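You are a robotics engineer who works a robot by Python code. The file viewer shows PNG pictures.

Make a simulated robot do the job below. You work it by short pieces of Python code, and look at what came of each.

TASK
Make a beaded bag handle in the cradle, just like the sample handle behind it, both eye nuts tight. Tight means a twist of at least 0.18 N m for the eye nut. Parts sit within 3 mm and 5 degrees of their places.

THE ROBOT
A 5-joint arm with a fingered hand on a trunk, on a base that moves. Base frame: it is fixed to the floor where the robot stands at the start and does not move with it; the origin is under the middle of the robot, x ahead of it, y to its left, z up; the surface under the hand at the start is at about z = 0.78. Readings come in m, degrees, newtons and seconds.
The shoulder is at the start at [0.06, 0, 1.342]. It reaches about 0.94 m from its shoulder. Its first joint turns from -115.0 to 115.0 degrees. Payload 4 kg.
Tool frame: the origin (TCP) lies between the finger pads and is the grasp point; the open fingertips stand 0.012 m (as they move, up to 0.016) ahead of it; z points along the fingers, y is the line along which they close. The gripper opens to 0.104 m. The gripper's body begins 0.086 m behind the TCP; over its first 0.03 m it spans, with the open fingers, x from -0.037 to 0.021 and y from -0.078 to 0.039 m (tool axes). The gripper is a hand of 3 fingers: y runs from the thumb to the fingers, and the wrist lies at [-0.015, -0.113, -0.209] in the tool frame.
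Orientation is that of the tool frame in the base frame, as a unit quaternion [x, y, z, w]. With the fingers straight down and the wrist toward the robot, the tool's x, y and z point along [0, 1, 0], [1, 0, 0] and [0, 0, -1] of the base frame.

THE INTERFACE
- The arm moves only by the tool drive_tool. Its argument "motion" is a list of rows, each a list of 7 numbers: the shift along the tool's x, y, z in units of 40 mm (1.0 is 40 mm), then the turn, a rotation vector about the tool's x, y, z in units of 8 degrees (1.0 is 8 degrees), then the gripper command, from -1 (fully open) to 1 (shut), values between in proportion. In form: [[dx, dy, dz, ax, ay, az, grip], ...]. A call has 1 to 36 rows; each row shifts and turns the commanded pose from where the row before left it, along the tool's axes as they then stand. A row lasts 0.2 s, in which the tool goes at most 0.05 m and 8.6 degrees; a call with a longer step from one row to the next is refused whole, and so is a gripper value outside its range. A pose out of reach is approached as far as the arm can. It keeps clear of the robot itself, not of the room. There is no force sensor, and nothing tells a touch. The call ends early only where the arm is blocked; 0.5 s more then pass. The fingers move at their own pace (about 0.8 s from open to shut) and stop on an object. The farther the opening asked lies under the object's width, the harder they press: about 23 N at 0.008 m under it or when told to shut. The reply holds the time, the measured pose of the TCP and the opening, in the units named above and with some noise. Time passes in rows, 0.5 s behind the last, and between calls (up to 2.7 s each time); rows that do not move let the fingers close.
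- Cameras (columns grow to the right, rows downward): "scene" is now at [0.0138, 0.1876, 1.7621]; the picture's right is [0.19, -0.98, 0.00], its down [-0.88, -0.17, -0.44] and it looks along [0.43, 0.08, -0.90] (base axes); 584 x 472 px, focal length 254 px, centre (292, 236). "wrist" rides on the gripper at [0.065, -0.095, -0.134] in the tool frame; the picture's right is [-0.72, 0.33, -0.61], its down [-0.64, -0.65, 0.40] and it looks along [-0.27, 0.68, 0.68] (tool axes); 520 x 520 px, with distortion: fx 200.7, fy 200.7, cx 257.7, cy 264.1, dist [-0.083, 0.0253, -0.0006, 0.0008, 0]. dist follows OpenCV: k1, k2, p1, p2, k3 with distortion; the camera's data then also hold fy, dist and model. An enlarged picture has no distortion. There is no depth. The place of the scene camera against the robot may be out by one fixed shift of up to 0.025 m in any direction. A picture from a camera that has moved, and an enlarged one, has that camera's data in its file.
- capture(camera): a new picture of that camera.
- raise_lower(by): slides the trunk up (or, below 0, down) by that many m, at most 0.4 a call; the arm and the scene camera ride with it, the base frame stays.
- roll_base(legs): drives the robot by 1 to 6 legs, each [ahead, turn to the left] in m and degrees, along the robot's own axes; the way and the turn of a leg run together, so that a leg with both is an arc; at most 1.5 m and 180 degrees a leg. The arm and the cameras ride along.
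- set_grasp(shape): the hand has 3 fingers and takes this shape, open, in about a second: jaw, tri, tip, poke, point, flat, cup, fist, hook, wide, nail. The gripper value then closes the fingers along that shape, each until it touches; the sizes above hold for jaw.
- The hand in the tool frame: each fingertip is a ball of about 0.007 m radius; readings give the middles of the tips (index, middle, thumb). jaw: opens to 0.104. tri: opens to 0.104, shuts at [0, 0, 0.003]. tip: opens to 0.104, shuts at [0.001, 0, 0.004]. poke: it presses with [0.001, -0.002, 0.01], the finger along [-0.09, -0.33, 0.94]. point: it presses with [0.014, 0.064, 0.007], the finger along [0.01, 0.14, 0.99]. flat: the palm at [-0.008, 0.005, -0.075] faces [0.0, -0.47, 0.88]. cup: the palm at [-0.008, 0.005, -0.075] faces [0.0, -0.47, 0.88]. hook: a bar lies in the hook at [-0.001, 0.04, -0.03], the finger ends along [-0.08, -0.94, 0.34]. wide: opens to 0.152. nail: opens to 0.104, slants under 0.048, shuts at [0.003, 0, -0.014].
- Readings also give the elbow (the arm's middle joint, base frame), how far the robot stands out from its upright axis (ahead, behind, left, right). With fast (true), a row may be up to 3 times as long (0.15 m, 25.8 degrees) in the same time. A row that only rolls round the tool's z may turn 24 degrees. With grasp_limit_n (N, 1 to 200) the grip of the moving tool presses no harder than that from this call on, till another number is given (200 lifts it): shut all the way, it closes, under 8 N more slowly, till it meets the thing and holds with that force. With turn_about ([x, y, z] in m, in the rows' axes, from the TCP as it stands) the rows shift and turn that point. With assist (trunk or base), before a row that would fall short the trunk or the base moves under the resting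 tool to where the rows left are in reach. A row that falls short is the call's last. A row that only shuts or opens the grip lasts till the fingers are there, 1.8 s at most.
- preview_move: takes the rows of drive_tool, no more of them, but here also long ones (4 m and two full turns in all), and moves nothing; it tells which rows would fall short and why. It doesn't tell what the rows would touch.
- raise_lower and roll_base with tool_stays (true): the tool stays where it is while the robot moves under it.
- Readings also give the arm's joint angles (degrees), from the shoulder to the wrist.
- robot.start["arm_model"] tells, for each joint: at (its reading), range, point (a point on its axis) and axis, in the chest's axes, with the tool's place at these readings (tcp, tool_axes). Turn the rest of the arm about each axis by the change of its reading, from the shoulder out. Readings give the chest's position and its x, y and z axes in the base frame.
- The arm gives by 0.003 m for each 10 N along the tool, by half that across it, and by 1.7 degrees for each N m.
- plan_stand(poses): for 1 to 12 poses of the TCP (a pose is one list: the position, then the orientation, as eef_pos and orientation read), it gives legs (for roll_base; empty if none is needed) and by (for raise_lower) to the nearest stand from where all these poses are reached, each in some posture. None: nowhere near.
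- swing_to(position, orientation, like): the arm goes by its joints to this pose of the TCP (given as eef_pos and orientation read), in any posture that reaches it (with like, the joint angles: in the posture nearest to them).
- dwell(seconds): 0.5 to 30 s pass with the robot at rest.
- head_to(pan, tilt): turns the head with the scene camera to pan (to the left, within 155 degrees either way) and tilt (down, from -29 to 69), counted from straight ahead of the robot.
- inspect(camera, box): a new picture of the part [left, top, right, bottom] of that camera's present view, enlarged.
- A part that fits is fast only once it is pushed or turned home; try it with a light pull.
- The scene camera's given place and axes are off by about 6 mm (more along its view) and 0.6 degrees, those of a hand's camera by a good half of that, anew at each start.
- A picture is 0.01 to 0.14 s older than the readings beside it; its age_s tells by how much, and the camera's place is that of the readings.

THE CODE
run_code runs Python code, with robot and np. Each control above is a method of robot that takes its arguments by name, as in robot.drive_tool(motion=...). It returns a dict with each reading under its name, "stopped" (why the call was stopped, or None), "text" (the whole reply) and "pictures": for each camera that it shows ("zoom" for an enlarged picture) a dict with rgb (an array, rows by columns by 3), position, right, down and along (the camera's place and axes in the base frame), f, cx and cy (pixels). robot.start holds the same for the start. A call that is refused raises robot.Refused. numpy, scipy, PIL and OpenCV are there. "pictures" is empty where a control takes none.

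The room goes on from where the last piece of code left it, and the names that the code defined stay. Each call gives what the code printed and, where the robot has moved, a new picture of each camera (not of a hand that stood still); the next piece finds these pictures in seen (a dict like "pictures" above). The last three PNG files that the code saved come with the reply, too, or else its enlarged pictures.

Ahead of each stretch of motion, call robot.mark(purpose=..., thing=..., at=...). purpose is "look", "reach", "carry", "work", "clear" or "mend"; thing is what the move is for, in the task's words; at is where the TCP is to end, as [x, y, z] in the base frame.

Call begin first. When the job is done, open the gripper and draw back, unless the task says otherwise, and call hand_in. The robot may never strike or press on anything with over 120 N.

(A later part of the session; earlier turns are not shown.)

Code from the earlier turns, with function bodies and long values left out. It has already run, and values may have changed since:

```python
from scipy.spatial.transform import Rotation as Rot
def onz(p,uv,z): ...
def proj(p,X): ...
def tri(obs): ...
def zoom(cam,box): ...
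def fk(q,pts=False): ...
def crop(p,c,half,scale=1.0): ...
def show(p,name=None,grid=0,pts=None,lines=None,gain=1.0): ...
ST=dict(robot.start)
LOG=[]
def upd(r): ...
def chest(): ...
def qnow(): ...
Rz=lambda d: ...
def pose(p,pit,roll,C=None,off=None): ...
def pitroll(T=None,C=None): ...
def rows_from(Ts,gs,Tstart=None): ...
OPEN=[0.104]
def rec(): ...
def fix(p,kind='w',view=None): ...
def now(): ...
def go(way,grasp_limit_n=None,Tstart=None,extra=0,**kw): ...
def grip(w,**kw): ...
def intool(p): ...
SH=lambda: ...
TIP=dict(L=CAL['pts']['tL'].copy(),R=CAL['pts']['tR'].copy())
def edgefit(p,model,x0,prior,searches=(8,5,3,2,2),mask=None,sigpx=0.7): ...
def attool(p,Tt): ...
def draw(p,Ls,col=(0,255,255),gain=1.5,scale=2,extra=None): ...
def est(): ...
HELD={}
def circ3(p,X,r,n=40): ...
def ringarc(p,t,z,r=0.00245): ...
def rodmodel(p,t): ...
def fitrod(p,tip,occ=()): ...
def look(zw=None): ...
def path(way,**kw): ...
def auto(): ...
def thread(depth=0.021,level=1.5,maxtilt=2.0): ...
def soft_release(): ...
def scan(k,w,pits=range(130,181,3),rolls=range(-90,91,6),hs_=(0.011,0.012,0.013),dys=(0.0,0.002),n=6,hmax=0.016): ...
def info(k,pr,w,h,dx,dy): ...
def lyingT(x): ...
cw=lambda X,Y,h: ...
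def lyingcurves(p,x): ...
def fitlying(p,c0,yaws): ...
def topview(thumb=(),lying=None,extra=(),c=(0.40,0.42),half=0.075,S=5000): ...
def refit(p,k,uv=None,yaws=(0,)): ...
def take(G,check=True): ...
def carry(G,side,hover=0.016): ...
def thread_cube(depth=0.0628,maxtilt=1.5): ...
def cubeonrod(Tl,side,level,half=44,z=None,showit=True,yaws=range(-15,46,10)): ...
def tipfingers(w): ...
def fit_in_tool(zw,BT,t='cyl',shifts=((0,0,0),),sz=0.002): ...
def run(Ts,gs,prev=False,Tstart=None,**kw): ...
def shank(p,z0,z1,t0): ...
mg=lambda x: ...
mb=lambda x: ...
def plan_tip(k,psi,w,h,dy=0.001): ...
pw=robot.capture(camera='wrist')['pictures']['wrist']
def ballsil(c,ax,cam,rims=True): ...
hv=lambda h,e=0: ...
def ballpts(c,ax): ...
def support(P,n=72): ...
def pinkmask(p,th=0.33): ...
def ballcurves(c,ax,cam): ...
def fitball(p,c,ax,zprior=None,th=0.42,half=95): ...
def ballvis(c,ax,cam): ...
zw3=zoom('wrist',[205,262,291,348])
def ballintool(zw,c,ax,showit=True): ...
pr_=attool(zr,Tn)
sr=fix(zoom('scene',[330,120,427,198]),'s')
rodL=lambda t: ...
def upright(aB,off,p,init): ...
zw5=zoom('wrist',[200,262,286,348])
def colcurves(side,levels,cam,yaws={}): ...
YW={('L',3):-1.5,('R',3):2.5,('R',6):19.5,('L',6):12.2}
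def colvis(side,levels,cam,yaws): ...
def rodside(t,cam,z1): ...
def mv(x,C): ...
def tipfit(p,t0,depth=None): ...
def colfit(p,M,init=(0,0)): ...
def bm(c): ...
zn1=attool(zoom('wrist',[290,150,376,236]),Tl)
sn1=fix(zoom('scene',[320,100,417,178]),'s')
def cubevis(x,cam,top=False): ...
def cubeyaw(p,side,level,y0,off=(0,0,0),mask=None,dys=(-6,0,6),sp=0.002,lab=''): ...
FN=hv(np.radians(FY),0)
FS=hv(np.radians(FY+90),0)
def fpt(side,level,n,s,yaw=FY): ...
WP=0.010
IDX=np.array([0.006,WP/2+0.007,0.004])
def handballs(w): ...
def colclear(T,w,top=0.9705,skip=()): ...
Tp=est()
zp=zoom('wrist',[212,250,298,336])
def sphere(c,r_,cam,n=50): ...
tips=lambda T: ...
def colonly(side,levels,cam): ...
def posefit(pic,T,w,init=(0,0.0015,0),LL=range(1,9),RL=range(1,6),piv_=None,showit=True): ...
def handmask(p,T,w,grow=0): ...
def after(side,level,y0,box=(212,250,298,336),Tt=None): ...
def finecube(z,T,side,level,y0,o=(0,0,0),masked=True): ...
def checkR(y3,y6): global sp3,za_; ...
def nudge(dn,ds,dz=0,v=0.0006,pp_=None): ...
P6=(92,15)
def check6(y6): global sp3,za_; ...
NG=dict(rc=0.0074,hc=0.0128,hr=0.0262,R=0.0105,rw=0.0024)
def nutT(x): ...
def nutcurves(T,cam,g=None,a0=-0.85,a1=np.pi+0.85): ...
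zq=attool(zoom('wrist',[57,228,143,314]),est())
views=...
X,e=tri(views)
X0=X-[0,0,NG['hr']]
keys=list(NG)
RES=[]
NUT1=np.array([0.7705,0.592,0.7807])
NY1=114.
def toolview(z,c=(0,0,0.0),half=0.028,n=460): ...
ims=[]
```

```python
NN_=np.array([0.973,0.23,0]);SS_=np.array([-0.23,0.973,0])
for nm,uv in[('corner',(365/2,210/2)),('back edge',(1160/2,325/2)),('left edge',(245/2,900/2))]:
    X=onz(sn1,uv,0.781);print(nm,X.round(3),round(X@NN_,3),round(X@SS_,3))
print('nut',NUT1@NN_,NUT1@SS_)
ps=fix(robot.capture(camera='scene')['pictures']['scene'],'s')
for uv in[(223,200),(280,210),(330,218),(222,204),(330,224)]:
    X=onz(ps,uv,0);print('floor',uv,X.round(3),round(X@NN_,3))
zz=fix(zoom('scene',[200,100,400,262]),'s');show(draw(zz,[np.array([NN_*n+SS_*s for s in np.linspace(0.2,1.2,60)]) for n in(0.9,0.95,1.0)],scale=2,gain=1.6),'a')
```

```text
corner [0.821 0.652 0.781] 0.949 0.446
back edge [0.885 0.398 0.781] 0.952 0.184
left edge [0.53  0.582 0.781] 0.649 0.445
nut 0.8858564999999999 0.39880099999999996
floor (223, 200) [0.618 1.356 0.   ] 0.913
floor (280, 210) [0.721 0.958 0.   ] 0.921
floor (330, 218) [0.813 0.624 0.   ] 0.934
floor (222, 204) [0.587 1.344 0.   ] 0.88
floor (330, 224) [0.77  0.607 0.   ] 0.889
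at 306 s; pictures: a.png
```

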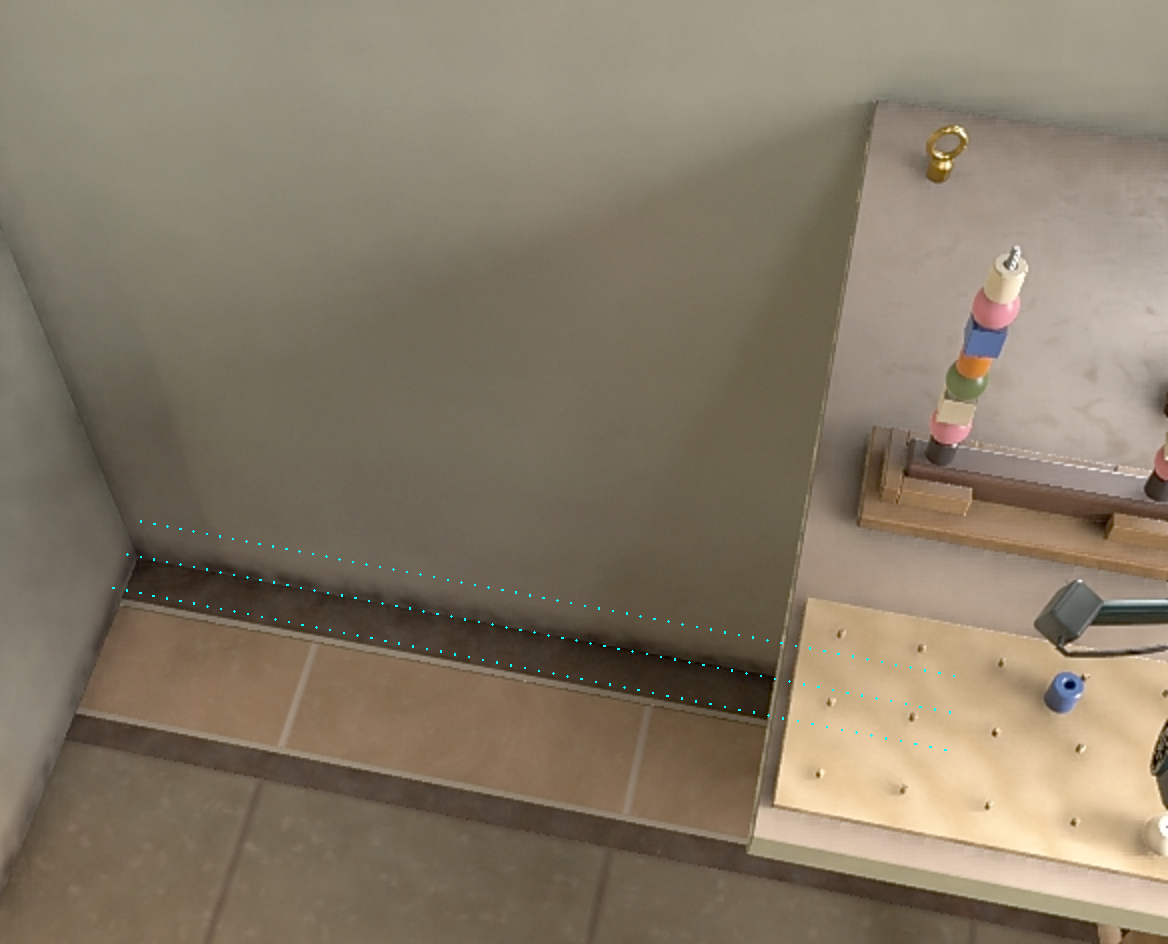

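```python
C=chest()
for pit in(143,140,137,134):
    c=NUT1+[0,0,0.0255];T,q,ok=pose(c,pit,0,off=[0,0,0.0035]);P=fk(q,pts=True)[1]@C[:3,:3].T+C[:3,3]
    a,b=P[2],P[3];t=((TIP['L']-a)[:2]@(b-a)[:2])/((b-a)[:2]@(b-a)[:2]);print(pit,q.round(0),ok,'elbow',a.round(3),'wrist',b.round(3),'over rod',(a+t*(b-a)-TIP['L']).round(3),'closing heading',np.degrees(np.arctan2(T[1,1],T[0,1])).round(1))
P=fk(qnow(),pts=True)[1]@C[:3,:3].T+C[:3,3];print(P.round(3),ST['elbow'])
zz=fix(zoom('scene',[380,40,584,260]),'s');a,b=P[2],P[3];d=(b-a)/np.linalg.norm(b-a);lat=np.cross([0,0,1.],(b-SH())*[1,1,0]);lat/=np.linalg.norm(lat);nn=np.cross(d,lat)
show(draw(zz,[np.linspace(a,b,50)],extra=[np.linspace(a,b,30)+nn*s*0.04+lat*0.035 for s in(1,-1)],scale=2,gain=1.6),'a')
```

```text
143 [-5. 82. 27. 34.  0.] True elbow [0.341 0.425 1.1  ] wrist [0.668 0.54  1.019] over rod [ 0.007 -0.02   0.085] closing heading 19.3
140 [-5. 77. 37. 26.  0.] True elbow [0.339 0.425 1.126] wrist [0.658 0.537 1.013] over rod [ 0.007 -0.02   0.091] closing heading 19.3
137 [-5. 75. 44. 19.  0.] True elbow [0.337 0.424 1.142] wrist [0.648 0.533 1.006] over rod [ 0.007 -0.02   0.091] closing heading 19.3
134 [-5. 73. 49. 12.  0.] True elbow [0.335 0.423 1.153] wrist [0.638 0.53  0.999] over rod [ 0.007 -0.02   0.088] closing heading 19.3
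[[0.019 0.312 0.988]
 [0.019 0.312 1.088]
 [0.288 0.331 1.297]
 [0.303 0.332 0.941]
 [0.373 0.337 0.938]] [0.2914, 0.3274, 1.2957]
at 306 s; pictures: a.png
```

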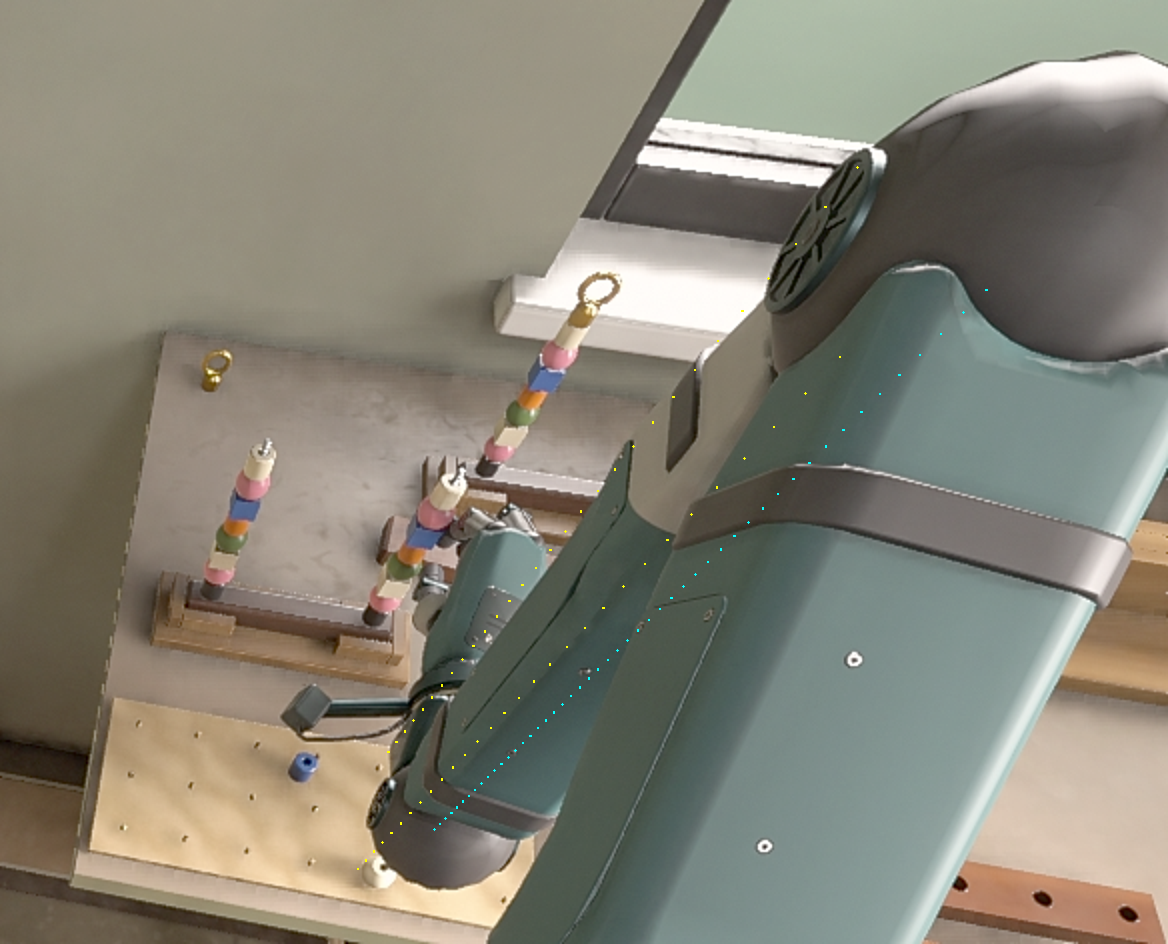

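```python
Tc=now();p0=(Tc@np.r_[IDX,1])[:3]
way=[(*(p0-FS*0.009),*P6,WP),(*(p0-FS*0.016-FN*0.04+[0,0,0.012]),105,10,WP),(*(p0-FN*0.045+[0,0,0.06]),128,3,0.02),(*(p0-FN*0.03+FS*0.02+[0,0,0.105]),139,0,0.03)]
Ts_,gs_,Y=path(way,start=np.r_[p0,pitroll(Tc),WP],off=IDX,v=0.028,acc=0.007,blend=0.008)
print(np.array([colclear(T,y[5])*1e3 for T,y in zip(Ts_,Y)]).round(1))
robot.mark(purpose='clear',thing='blue cube bead on the right rod',at=Ts_[-1][:3,3].round(4).tolist())
r=go(way,off=IDX,v=0.028,acc=0.007,blend=0.008,Tstart=Tc)
OT=np.array([0,0,0.0035]);cN=NUT1+[0,0,0.0255+0.001]
robot.mark(purpose='reach',thing='first eye nut',at=pose(cN,139,0,off=OT)[0][:3,3].round(4).tolist())
r=upd(robot.set_grasp(shape='tip'));OPEN[0]=0.104;print(r['fingertips'])
sp4=fix(zoom('scene',[350,125,447,203]),'s');show(np.hstack([cubeyaw(sp4,*k,14,sp=0.001)[1] for k in YW]),'b')
```

```text
[-3.   3.6 11.3 25.1 32.1 32.3 32.4 32.2 32.6 36.7 42.3 44.8]
t 309.1 pos [0.5011 0.3814 1.0182] err mm [ 0.5 -0.1 -0.1] deg [-0.01  0.35  0.03] open 0.0305
   cam-cmd mm [ 2.3 -1.  -0.8] deg [ 0.07  0.26 -0.12] 12 rows
[[0.0022, 0.0593, 0.0022], [-0.0085, -0.0035, -0.0446], [-0.0001, -0.0584, 0.0022]]
 L 3 fit 0.9 off [0.5 0.4 0.6] yaw 14.0
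 R 3 fit 0.96 off [0.  0.3 0. ] yaw 14.8
 R 6 fit 0.96 off [ 0.1  0.4 -0.1] yaw 13.1
 L 6 fit 0.9 off [ 0.2 -0.4  0. ] yaw 16.6
at 310 s; pictures: scene, wrist, b.png
```

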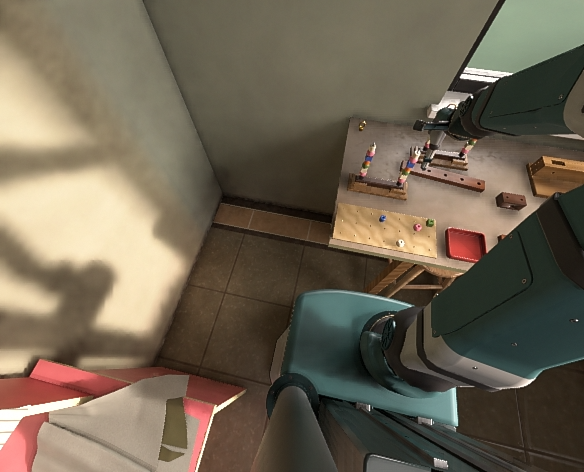

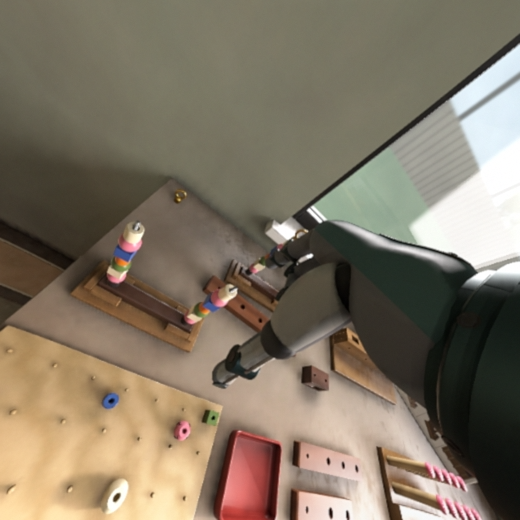

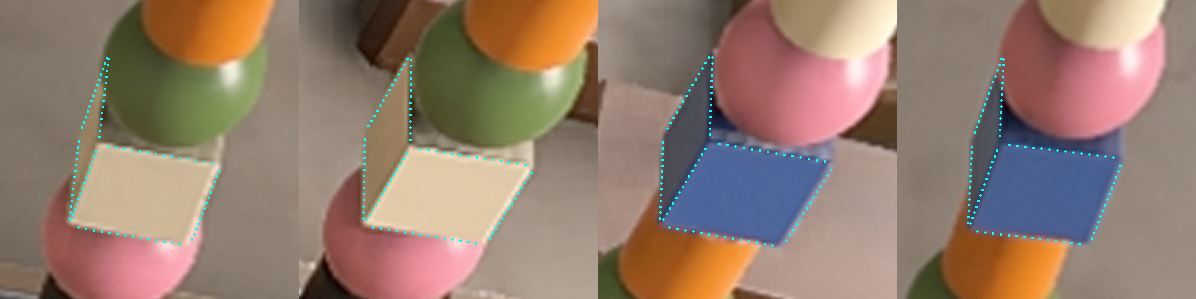

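```python
Ts=now();WN=0.022
way=[(0.62,0.485,1.01,139,0,0.03),(*(cN+[-0.008,-0.004,0.075]),139,0,WN),(*(cN+[0,0,0.024]),139,0,WN)]
r=go(way,off=OT,v=0.038,acc=0.012,vend=0.006,blend=0.03,Tstart=Ts);print(r['fingertips'],r['joint angles'])
Tn=est();zn=zoom('wrist',[198,262,284,348]);pn=attool(zn,Tn)
def fitnut(p,x0,sp=(0.002,0.002,0.0008),st=0.01,sy=0.2,mask=None,shifts=((0,0),(1,0),(-1,0),(0,1),(0,-1)),step=0.0012,searches=(9,6,3,2),tilts=((0,0),),yaws=(0,),piv=0.0):
    """x: foot middle, tilt (rotation vector x, y), heading of the ring; piv: height on the nut at which the place prior acts"""
    best=None;x0=np.array(x0,float);r_,d_=np.array(p['right']),np.array(p['down']);P=lambda x:(nutT(x)@[0,0,piv,1])[:3];p0=P(x0)
    for tl in tilts:
        for y in yaws:
            for s in shifts:
                xi=x0.copy();xi[3:5]+=tl;xi[5]+=y;xi[:3]+=p0-P(xi)+step*(s[0]*r_+s[1]*d_)
                x,q_=edgefit(p,lambda x:nutcurves(nutT(x),p['position']),xi,lambda x:np.r_[(P(x)-p0)/sp,(x[3:5]-x0[3:5])/st,(x[5]-x0[5])/sy],searches=searches,mask=mask)
                if best is None or q_>best[1]: best=(x,q_)
    x,q_=best;print('nut fit',round(q_,2),'foot',x[:3].round(4),'moved',((x[:3]-x0[:3])*1e3).round(1),'tilt',np.degrees(x[3:5]).round(1),'heading',np.degrees(x[5]).round(1));return x
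xN=fitnut(pn,np.r_[NUT1,0,0,np.radians(NY1)]);show(draw(pn,nutcurves(nutT(xN),pn['position']),extra=[sphere(c,0.007,pn['position']) for c in tips(Tn)[::2]],scale=1.8),'a')
```

```text
t 313.7 pos [0.7675 0.5928 0.8337] err mm [-2.8  0.9 -1. ] deg [-0.11 -0.05  0.4 ] open 0.021
   cam-cmd mm [-0.8  2.   0. ] deg [-0.11 -0.04  0.31] 16 rows
[[0.0, 0.0174, 0.0037], [-0.009, -0.0042, -0.0469], [-0.0001, -0.0186, 0.003]] [-5.2, 72.9, 0.0, 42.4, 0.0, 23.9, -0.2]
nut fit 0.62 foot [0.7712 0.5919 0.7815] moved [ 0.7 -0.1  0.8] tilt [ 0.4 -0.5] heading 115.0
at 314 s; pictures: scene, wrist, a.png
```

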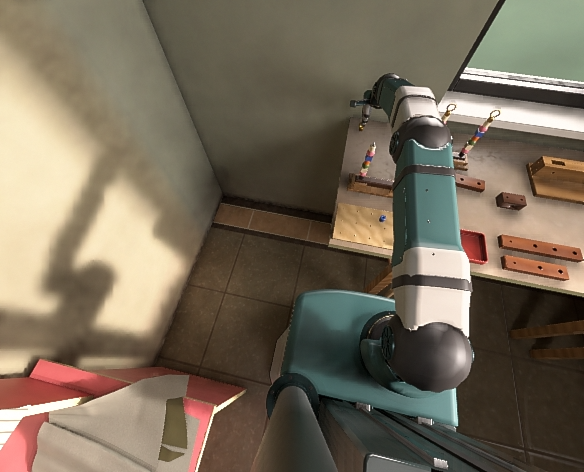

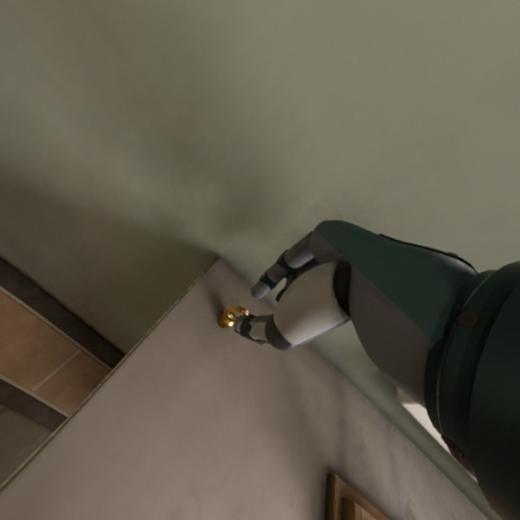

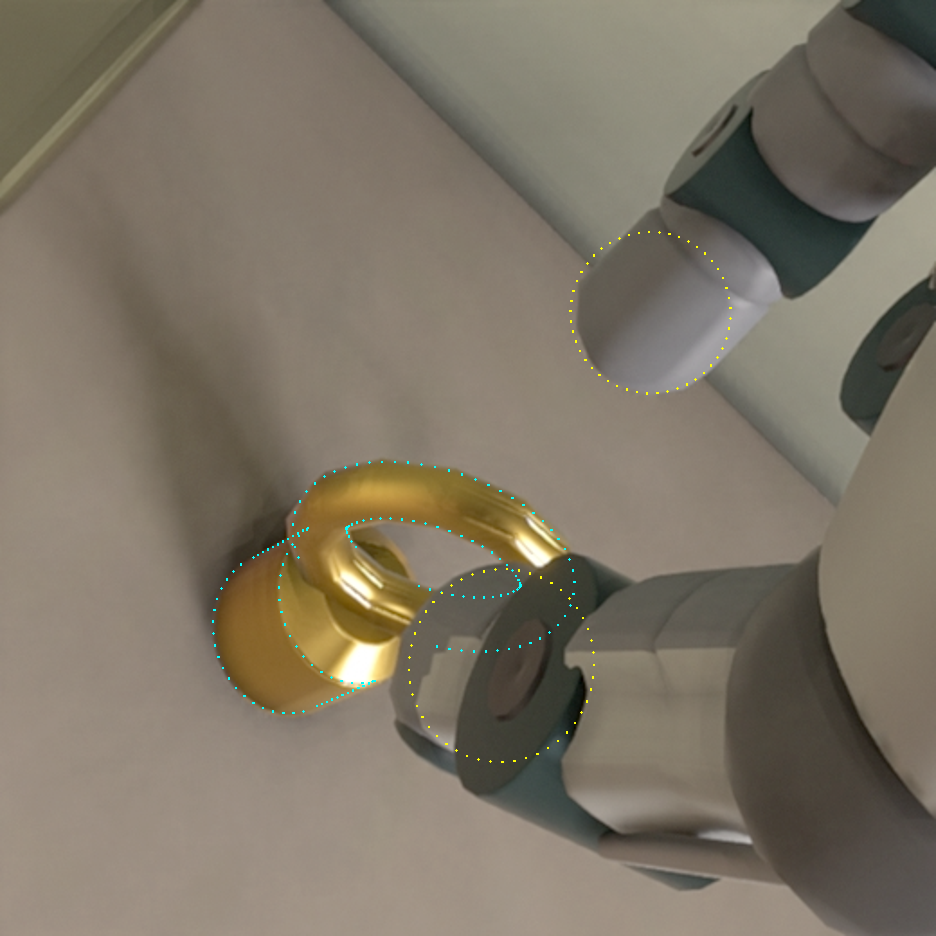

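```python
NUT1=np.array([0.7710,0.5920,0.7819]);cN=NUT1+[0,0,0.0255+0.0005]
r=go([(*cN,139,0,WN)],off=OT,v=0.009,acc=0.005,vend=0.004,Tstart=Tn)
Tn=est();zn=zoom('wrist',[208,262,294,348]);pn=attool(zn,Tn);xN=fitnut(pn,np.r_[NUT1,0,0,np.radians(115)])
print('eye in tool',((np.linalg.inv(Tn)@nutT(xN)@[0,0,0.0255,1])[:3]*1e3).round(1))
show(draw(pn,nutcurves(nutT(xN),pn['position']),extra=[sphere(c,0.007,pn['position']) for c in tips(Tn)[::2]],scale=1.5),'a')
e=(np.linalg.inv(Tn)@nutT(xN)@[0,0,0.0255,1])[:3]-OT
if np.abs(e).max()<0.0022:
    r=grip(0.0015,grasp_limit_n=3);rec();zn2=zoom('wrist',[208,262,294,348]);pn2=attool(zn2,Tn)
    show(draw(pn2,nutcurves(nutT(xN),pn['position']),extra=[sphere(c,0.007,pn['position']) for c in tips(Tn)[::2]],scale=1.5),'b')
```

```text
t 315.0 pos [0.7682 0.5918 0.8108] err mm [-2.6 -0.1 -0.6] deg [-0.2   0.02  0.32] open 0.021
   cam-cmd mm [-0.9  1.7  0.1] deg [-0.1  -0.17  0.37] 5 rows
nut fit 0.68 foot [0.7707 0.5928 0.7815] moved [-0.3  0.8 -0.4] tilt [ 0.1 -0.9] heading 116.4
eye in tool [ 0.1 -0.1  4.6]
t 316.3 open 0.0 [[0.0025, 0.0047, 0.0043], [-0.0091, -0.0046, -0.0488], [-0.0004, -0.0062, 0.0027]] [0.7684, 0.5918, 0.811]
at 316 s; pictures: scene, wrist, a.png, b.png
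```

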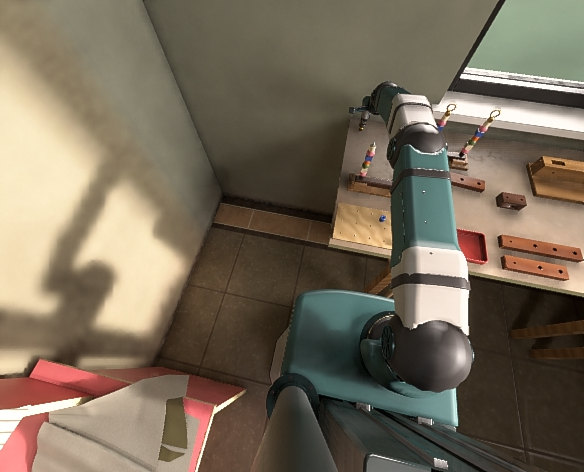

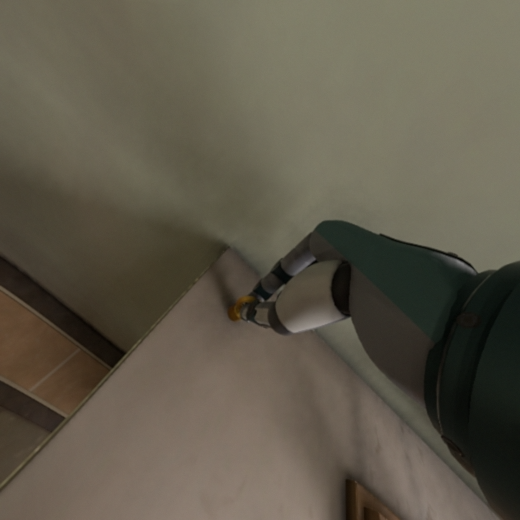

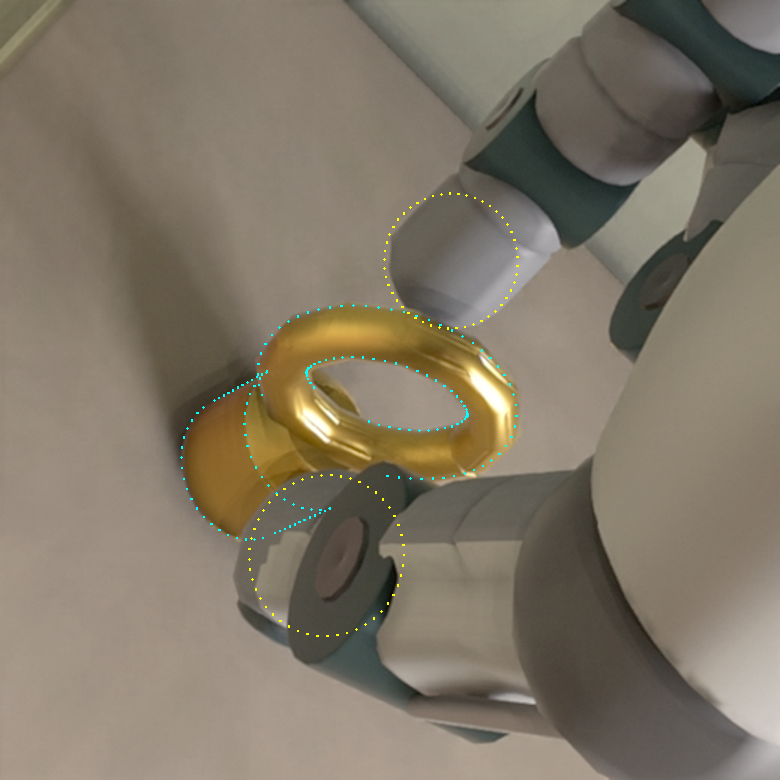

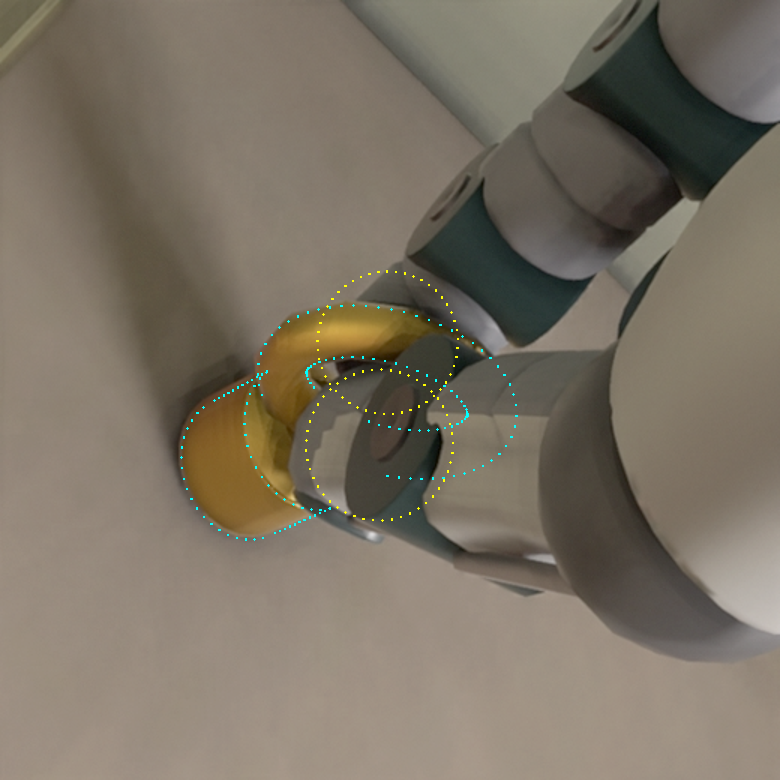

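```python
WG=0.0015
robot.mark(purpose='carry',thing='first eye nut onto the left rod',at=(TIP['L']+[0,0,0.028]).round(4).tolist())
r=go([(*(cN+[0,0,0.02]),139,0,WG)],off=OT,v=0.008,acc=0.004,Tstart=Tn);print(r['fingertips'])
Tn2=est();zn3=zoom('wrist',[208,262,294,348]);pn3=attool(zn3,Tn2)
N_T=np.linalg.inv(Tn)@nutT(xN)
show(draw(pn3,nutcurves(Tn2@N_T,pn3['position']),scale=1.6),'a')
ss=fix(zoom('scene',[315,85,412,163]),'s');show(draw(crop(ss,(285,230),90,1),[],scale=5,gain=1.6),'b')
```

```text
t 317.7 pos [0.7696 0.5917 0.8294] err mm [-1.2 -0.2 -2. ] deg [-0.2   0.02  0.32] open 0.0
   cam-cmd mm [ 0.5  0.1 -0.2] deg [-0.16 -0.11  0.23] 5 rows
[[0.0012, 0.0055, 0.0041], [-0.0086, -0.0033, -0.0528], [-0.0004, -0.0062, 0.0027]]
at 318 s; pictures: scene, wrist, a.png, b.png
```

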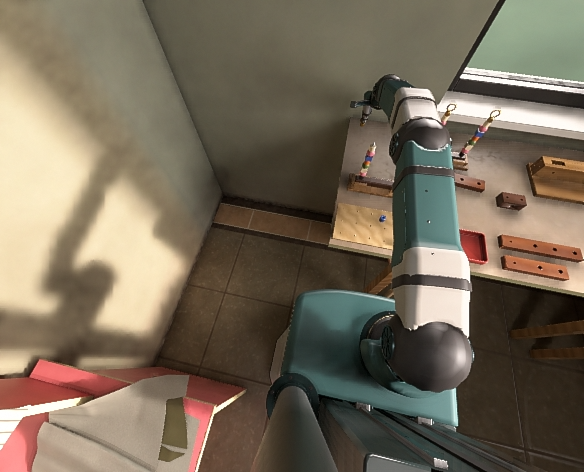

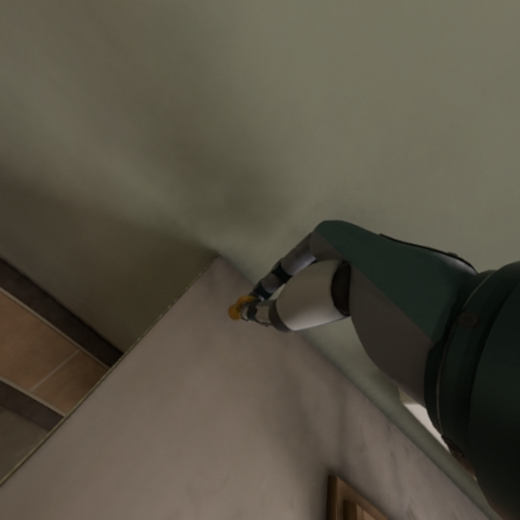

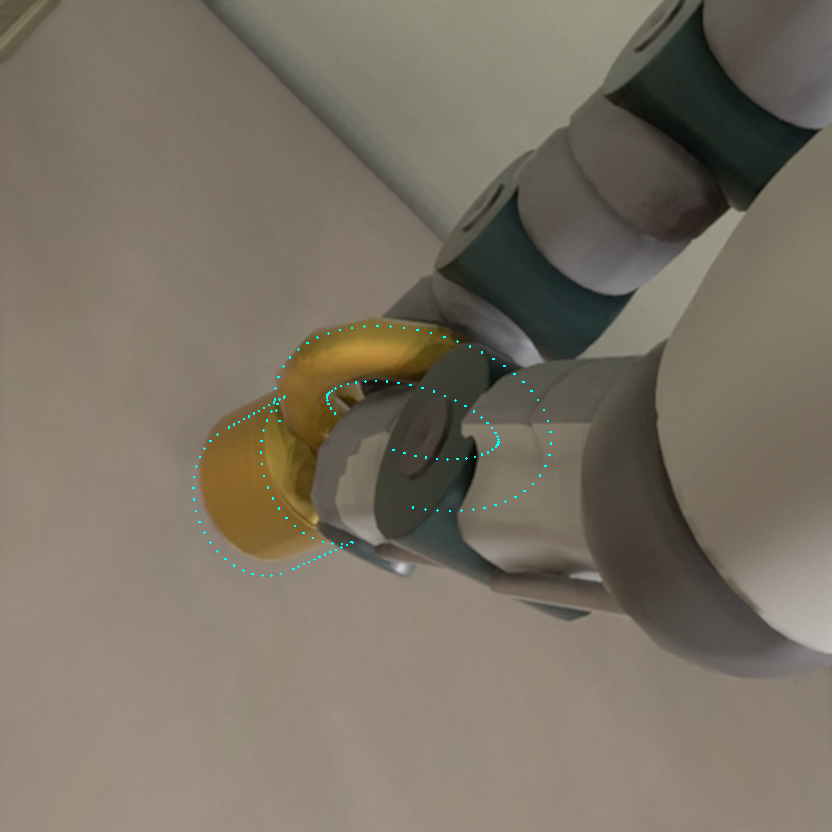

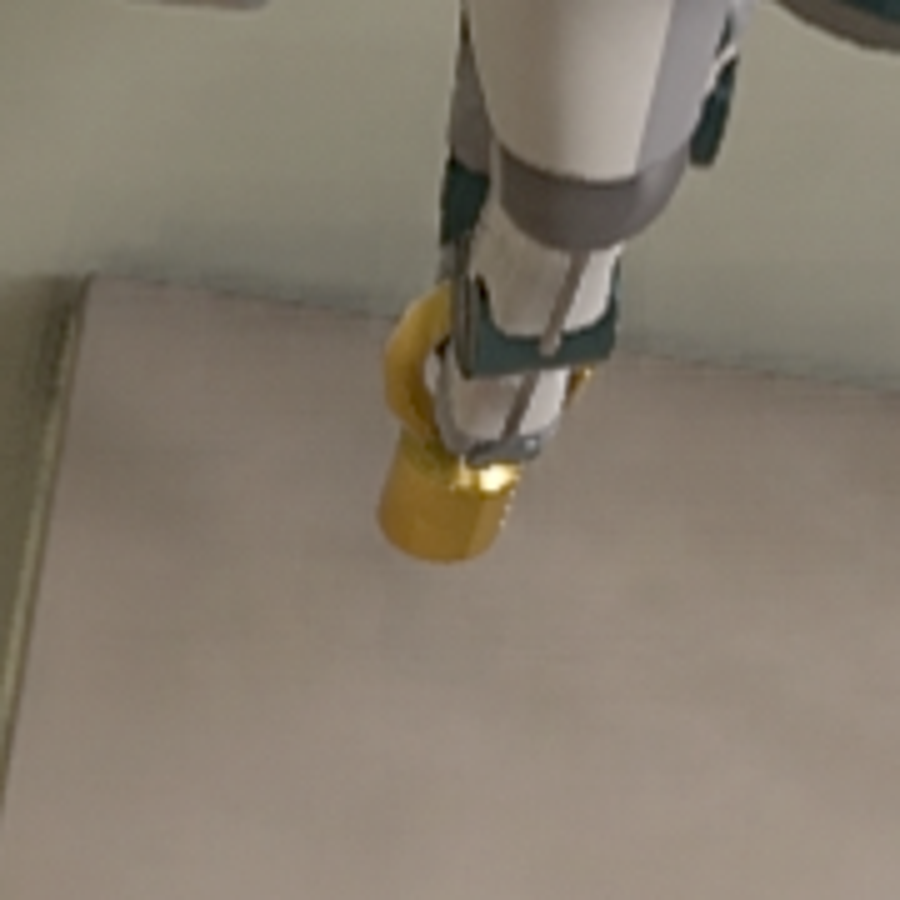

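```python
tp=TIP['L']+[0,0.0013,0]
for ro in(-168,-90,0,90,168):
    T,q,ok=pose(tp+[0,0,0.026],180,ro,off=OT);print(ro,q.round(0),ok,'h heading',np.degrees(np.arctan2(T[1,1],T[0,1])).round(1),'y',T[:3,1].round(3),'x',T[:3,0].round(3))
way=[(0.757,0.587,0.90,141,0,WG),(0.66,0.555,1.0,158,0,WG),(0.585,0.532,1.035,180,-10,WG),(*(tp+[0,0,0.056]),180,-168,WG)]
Ts_,gs_,Y=path(way,start=np.r_[(Tn2@np.r_[OT,1])[:3],139,0,WG],off=OT,v=0.03,w=7.5,acc=0.008,vend=0.004,blend=0.03);print(len(Ts_))
print(robot.preview_move(motion=rows_from(Ts_,gs_,Tn2)[:36])['text'])
print(np.array([np.r_[y[:5],pose(y[:3],y[3],y[4],off=OT)[1]] for y in Y[::3]]).round(2))
```

```text
-168 [ -10.   25.   95.   60. -168.] True h heading -167.8 y [-0.781 -0.168 -0.602] x [ 0.211 -0.978 -0.   ]
-90 [-11.  33.  83.  64. -90.] True h heading 115.8 y [-0.347  0.719 -0.602] x [-0.901 -0.435 -0.   ]
0 [-6. 37. 76. 67.  0.] True h heading 20.1 y [ 0.75   0.275 -0.602] x [-0.344  0.939  0.   ]
90 [-3. 28. 91. 61. 90.] True h heading -72.3 y [ 0.243 -0.761 -0.602] x [ 0.952  0.305 -0.   ]
168 [ -8.  24.  97.  59. 168.] True h heading -145.5 y [-0.658 -0.452 -0.602] x [ 0.566 -0.824 -0.   ]
37
every row is in reach
fingertips at the last pose, as now bent (base frame): [[0.512, 0.509, 1.021], [0.483, 0.513, 1.072], [0.521, 0.512, 1.029]]
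[[   0.77    0.59    0.83  139.15    0.     -4.98   73.08   41.43   24.64    0.  ]
 [   0.76    0.59    0.89  141.2     0.     -4.98   64.83   46.75   29.61    0.  ]
 [   0.7     0.57    0.96  150.98   -0.     -5.06   53.75   54.15   43.08   -0.  ]
 [   0.64    0.55    1.01  164.89   -3.14   -5.4    48.98   52.15   63.75   -3.14]
 [   0.58    0.53    1.03  179.9   -15.75   -6.47   51.28   44.48   84.14  -15.75]
 [   0.57    0.53    1.03  180.    -37.99   -8.03   47.99   50.6    81.42  -37.99]
 [   0.56    0.53    1.03  180.    -60.29   -9.49   43.63   58.48   77.89  -60.29]
 [   0.55    0.52    1.03  180.    -82.6   -10.62   38.82   66.93   74.25  -82.6 ]
 [   0.54    0.52    1.03  180.   -104.9   -11.26   34.01   75.14   70.84 -104.9 ]
 [   0.53    0.52    1.03  180.   -127.2   -11.3    29.55   82.56   67.89 -127.2 ]
 [   0.53    0.51    1.03  180.   -148.68  -10.76   25.8    88.63   65.57 -148.68]
 [   0.52    0.51    1.03  180.   -162.74  -10.13   23.72   91.94   64.34 -162.74]
 [   0.52    0.51    1.03  180.   -168.     -9.85   23.03   93.04   63.93 -168.  ]]
at 318 s; pictures: scene, wrist
```

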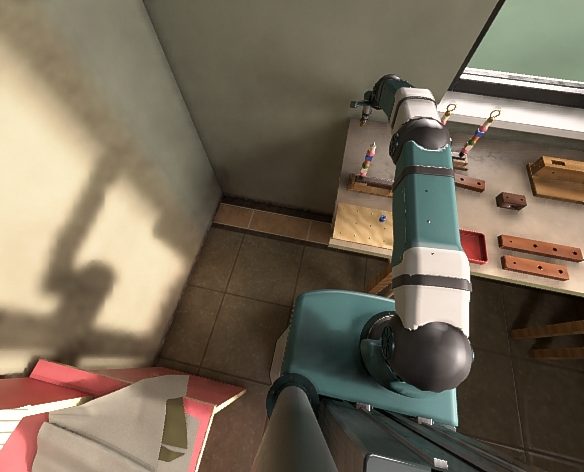

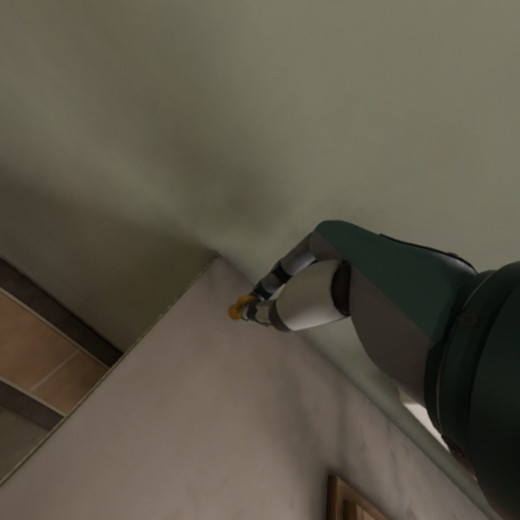

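```python
way=[(0.757,0.587,0.90,141,0,WG),(0.66,0.555,1.0,158,0,WG),(0.585,0.532,1.03,180,-10,WG),(*(tp+[0,0,0.054]),180,-88,WG)]
r=go(way,off=OT,v=0.03,w=7.5,acc=0.008,vend=0.004,blend=0.03,Tstart=Tn2);print(r['fingertips'],r['joint angles'])
Tn3=est();zn4=zoom('wrist',[208,262,294,348]);pn4=attool(zn4,Tn3);ss=fix(zoom('scene',[330,85,427,163]),'s')
top=(Tn3@N_T@[0,0,0.0361,1])[:3];hd=np.arctan2(Tn3[1,0],Tn3[0,0]);x0=np.r_[top-[0,0,0.0361],0,0,hd]
show(draw(pn4,nutcurves(nutT(x0),pn4['position']),extra=rodmodel(pn4,tp),scale=1.6),'a');show(draw(ss,nutcurves(nutT(x0),ss['position']),extra=rodmodel(ss,tp),scale=2,gain=1.5),'b')
```

```text
t 323.3 pos [0.5145 0.5133 1.0248] err mm [-1.3  0.1 -1.3] deg [ 0.11 -0.09 -0.42] open 0.0
   cam-cmd mm [-0.1  1.1  0.1] deg [ 0.22 -0.08 -0.44] 27 rows
[[0.0018, 0.0053, 0.0043], [-0.0086, -0.0033, -0.0528], [0.0006, -0.0049, 0.0027]] [-11.5, 30.9, 0.0, 81.3, 0.0, 67.6, -87.5]
at 323 s; pictures: scene, wrist, a.png, b.png
```

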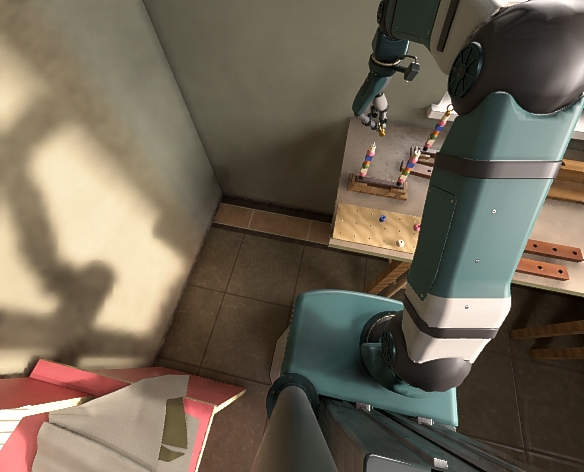

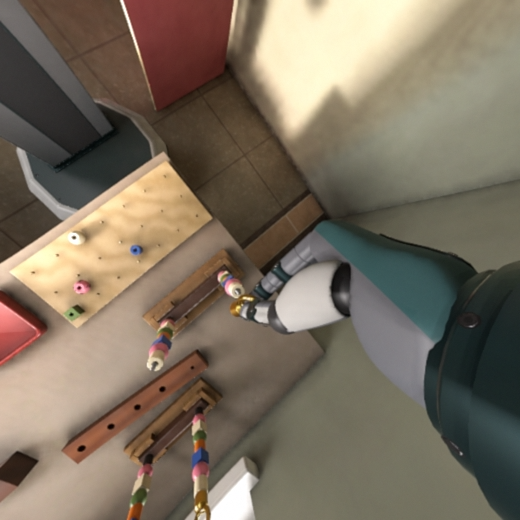

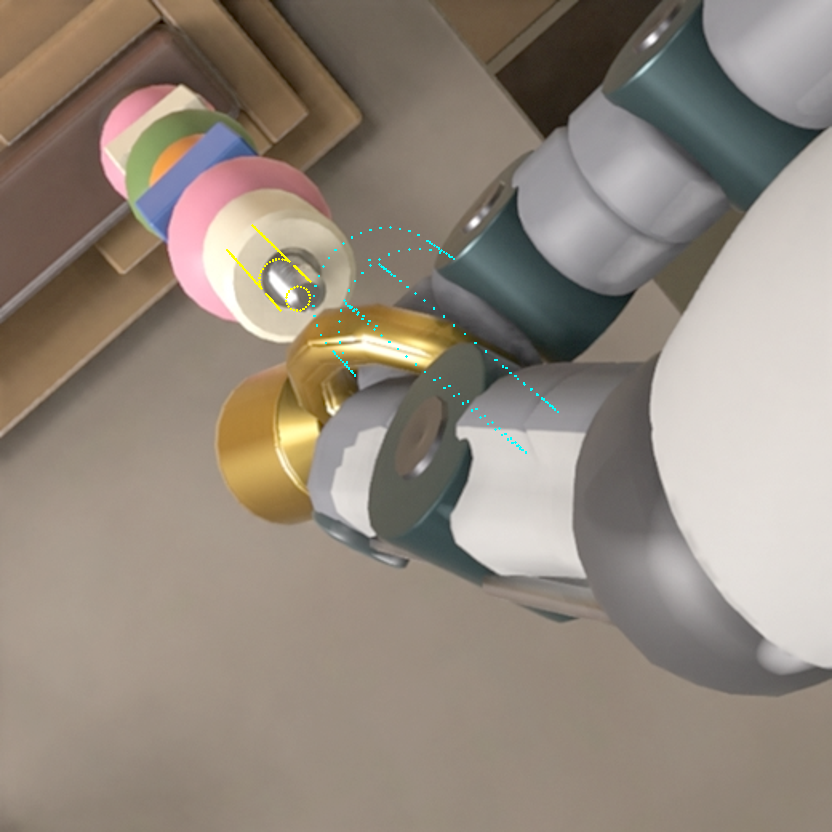

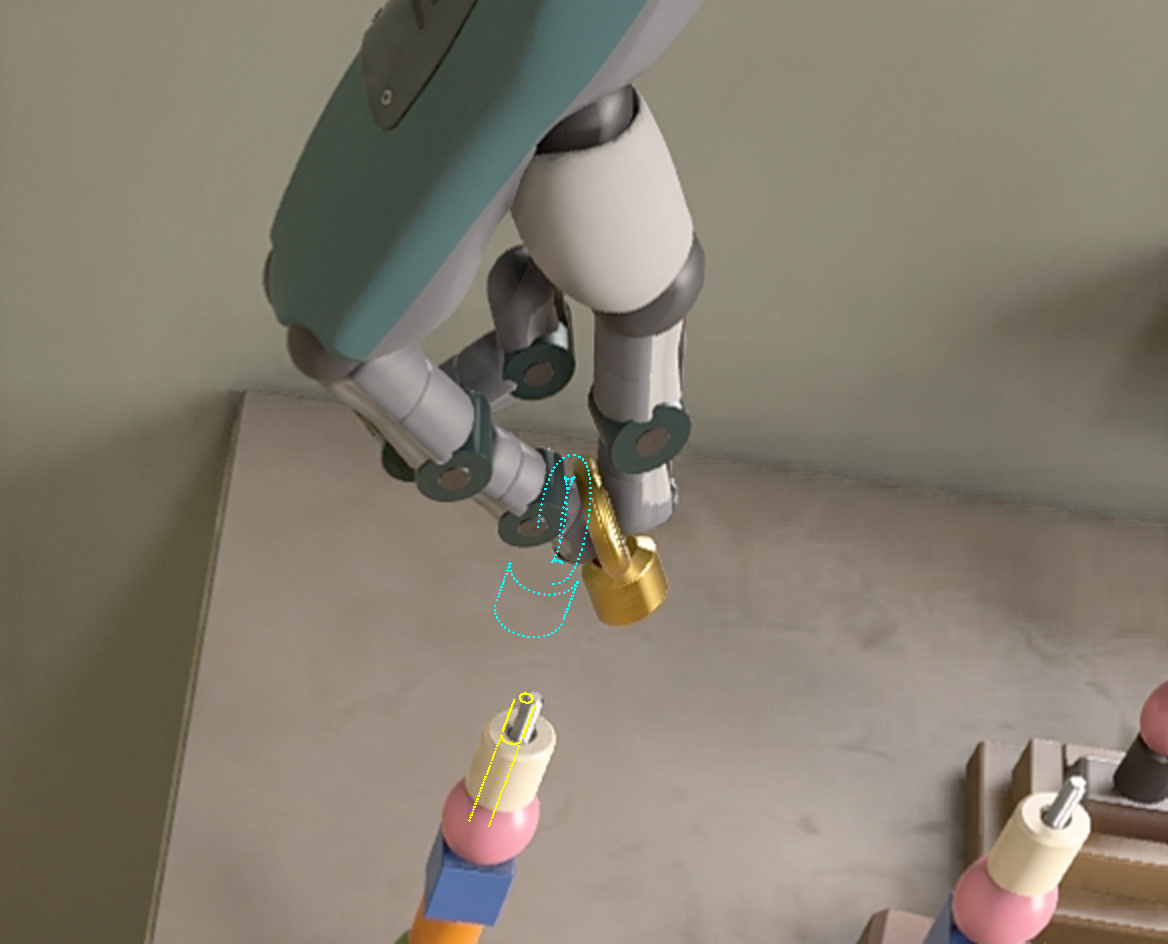

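```python
pw2=robot.capture(camera='wrist')['pictures']['wrist']
show(np.hstack([draw(crop(pw,(262,305),40,7),[],scale=1,gain=1.5),draw(crop(pw2,(262,305),40,7),[],scale=1,gain=1.5)]),'a')
Nw=Tn3@N_T;rv=Rot.from_matrix(Nw[:3,:3]@Rz(np.degrees(hd)).T).as_rotvec();x0=np.r_[Nw[:3,3],rv[0],rv[1],hd+rv[2]]
u=np.array([-np.sin(hd),np.cos(hd)]);ax=np.array([np.cos(hd),np.sin(hd)])
xS=fitnut(ss,x0,sp=(0.002,0.002,0.002),st=0.2,tilts=[ax*a for a in(-0.2,-0.1,0,0.1,0.2)],piv=0.025)
mskT=lambda Q:~((Q[:,0]>200)&(Q[:,1]>235))&~((Q[:,0]>275)&(Q[:,1]>210))
xW=fitnut(pn4,xS,sp=(0.002,0.002,0.002),st=0.1,tilts=[ax*a for a in(-0.1,0,0.1)],piv=0.025,mask=mskT)
for x in(xS,xW):
    M=np.linalg.inv(Tn3)@nutT(x);print('eye in tool',((M@[0,0,0.0255,1])[:3]*1e3).round(1),'axis',M[:3,2].round(3),'ring x',M[:3,0].round(3))
show(np.hstack([draw(crop(ss,(300,265),60),nutcurves(nutT(xS),ss['position']),extra=[sphere(c,0.0055,ss['position']) for c in tips(Tn3)[::2]],scale=5,gain=1.5),draw(crop(pn4,(230,260),120),nutcurves(nutT(xW),pn4['position']),scale=2.5,gain=1.3)]),'b')
show(draw(crop(ss,(300,255),55),[],scale=9,gain=1.6),'c')
```

```text
nut fit 0.72 foot [0.5211 0.4977 1.0004] moved [-2.1  1.8 -2.7] tilt [-29.   -9.2] heading -146.2
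nut fit 0.34 foot [0.5209 0.5007 0.9997] moved [-0.2  3.  -0.7] tilt [-25.2 -10.7] heading -146.1
eye in tool [-0.1 -0.9  5.4] axis [-0.053 -0.115 -0.992] ring x [ 0.98  -0.198 -0.03 ]
eye in tool [0.1 0.5 4.4] axis [-0.006 -0.166 -0.986] ring x [ 0.983 -0.181  0.025]
at 323 s; pictures: a.png, b.png, c.png
```

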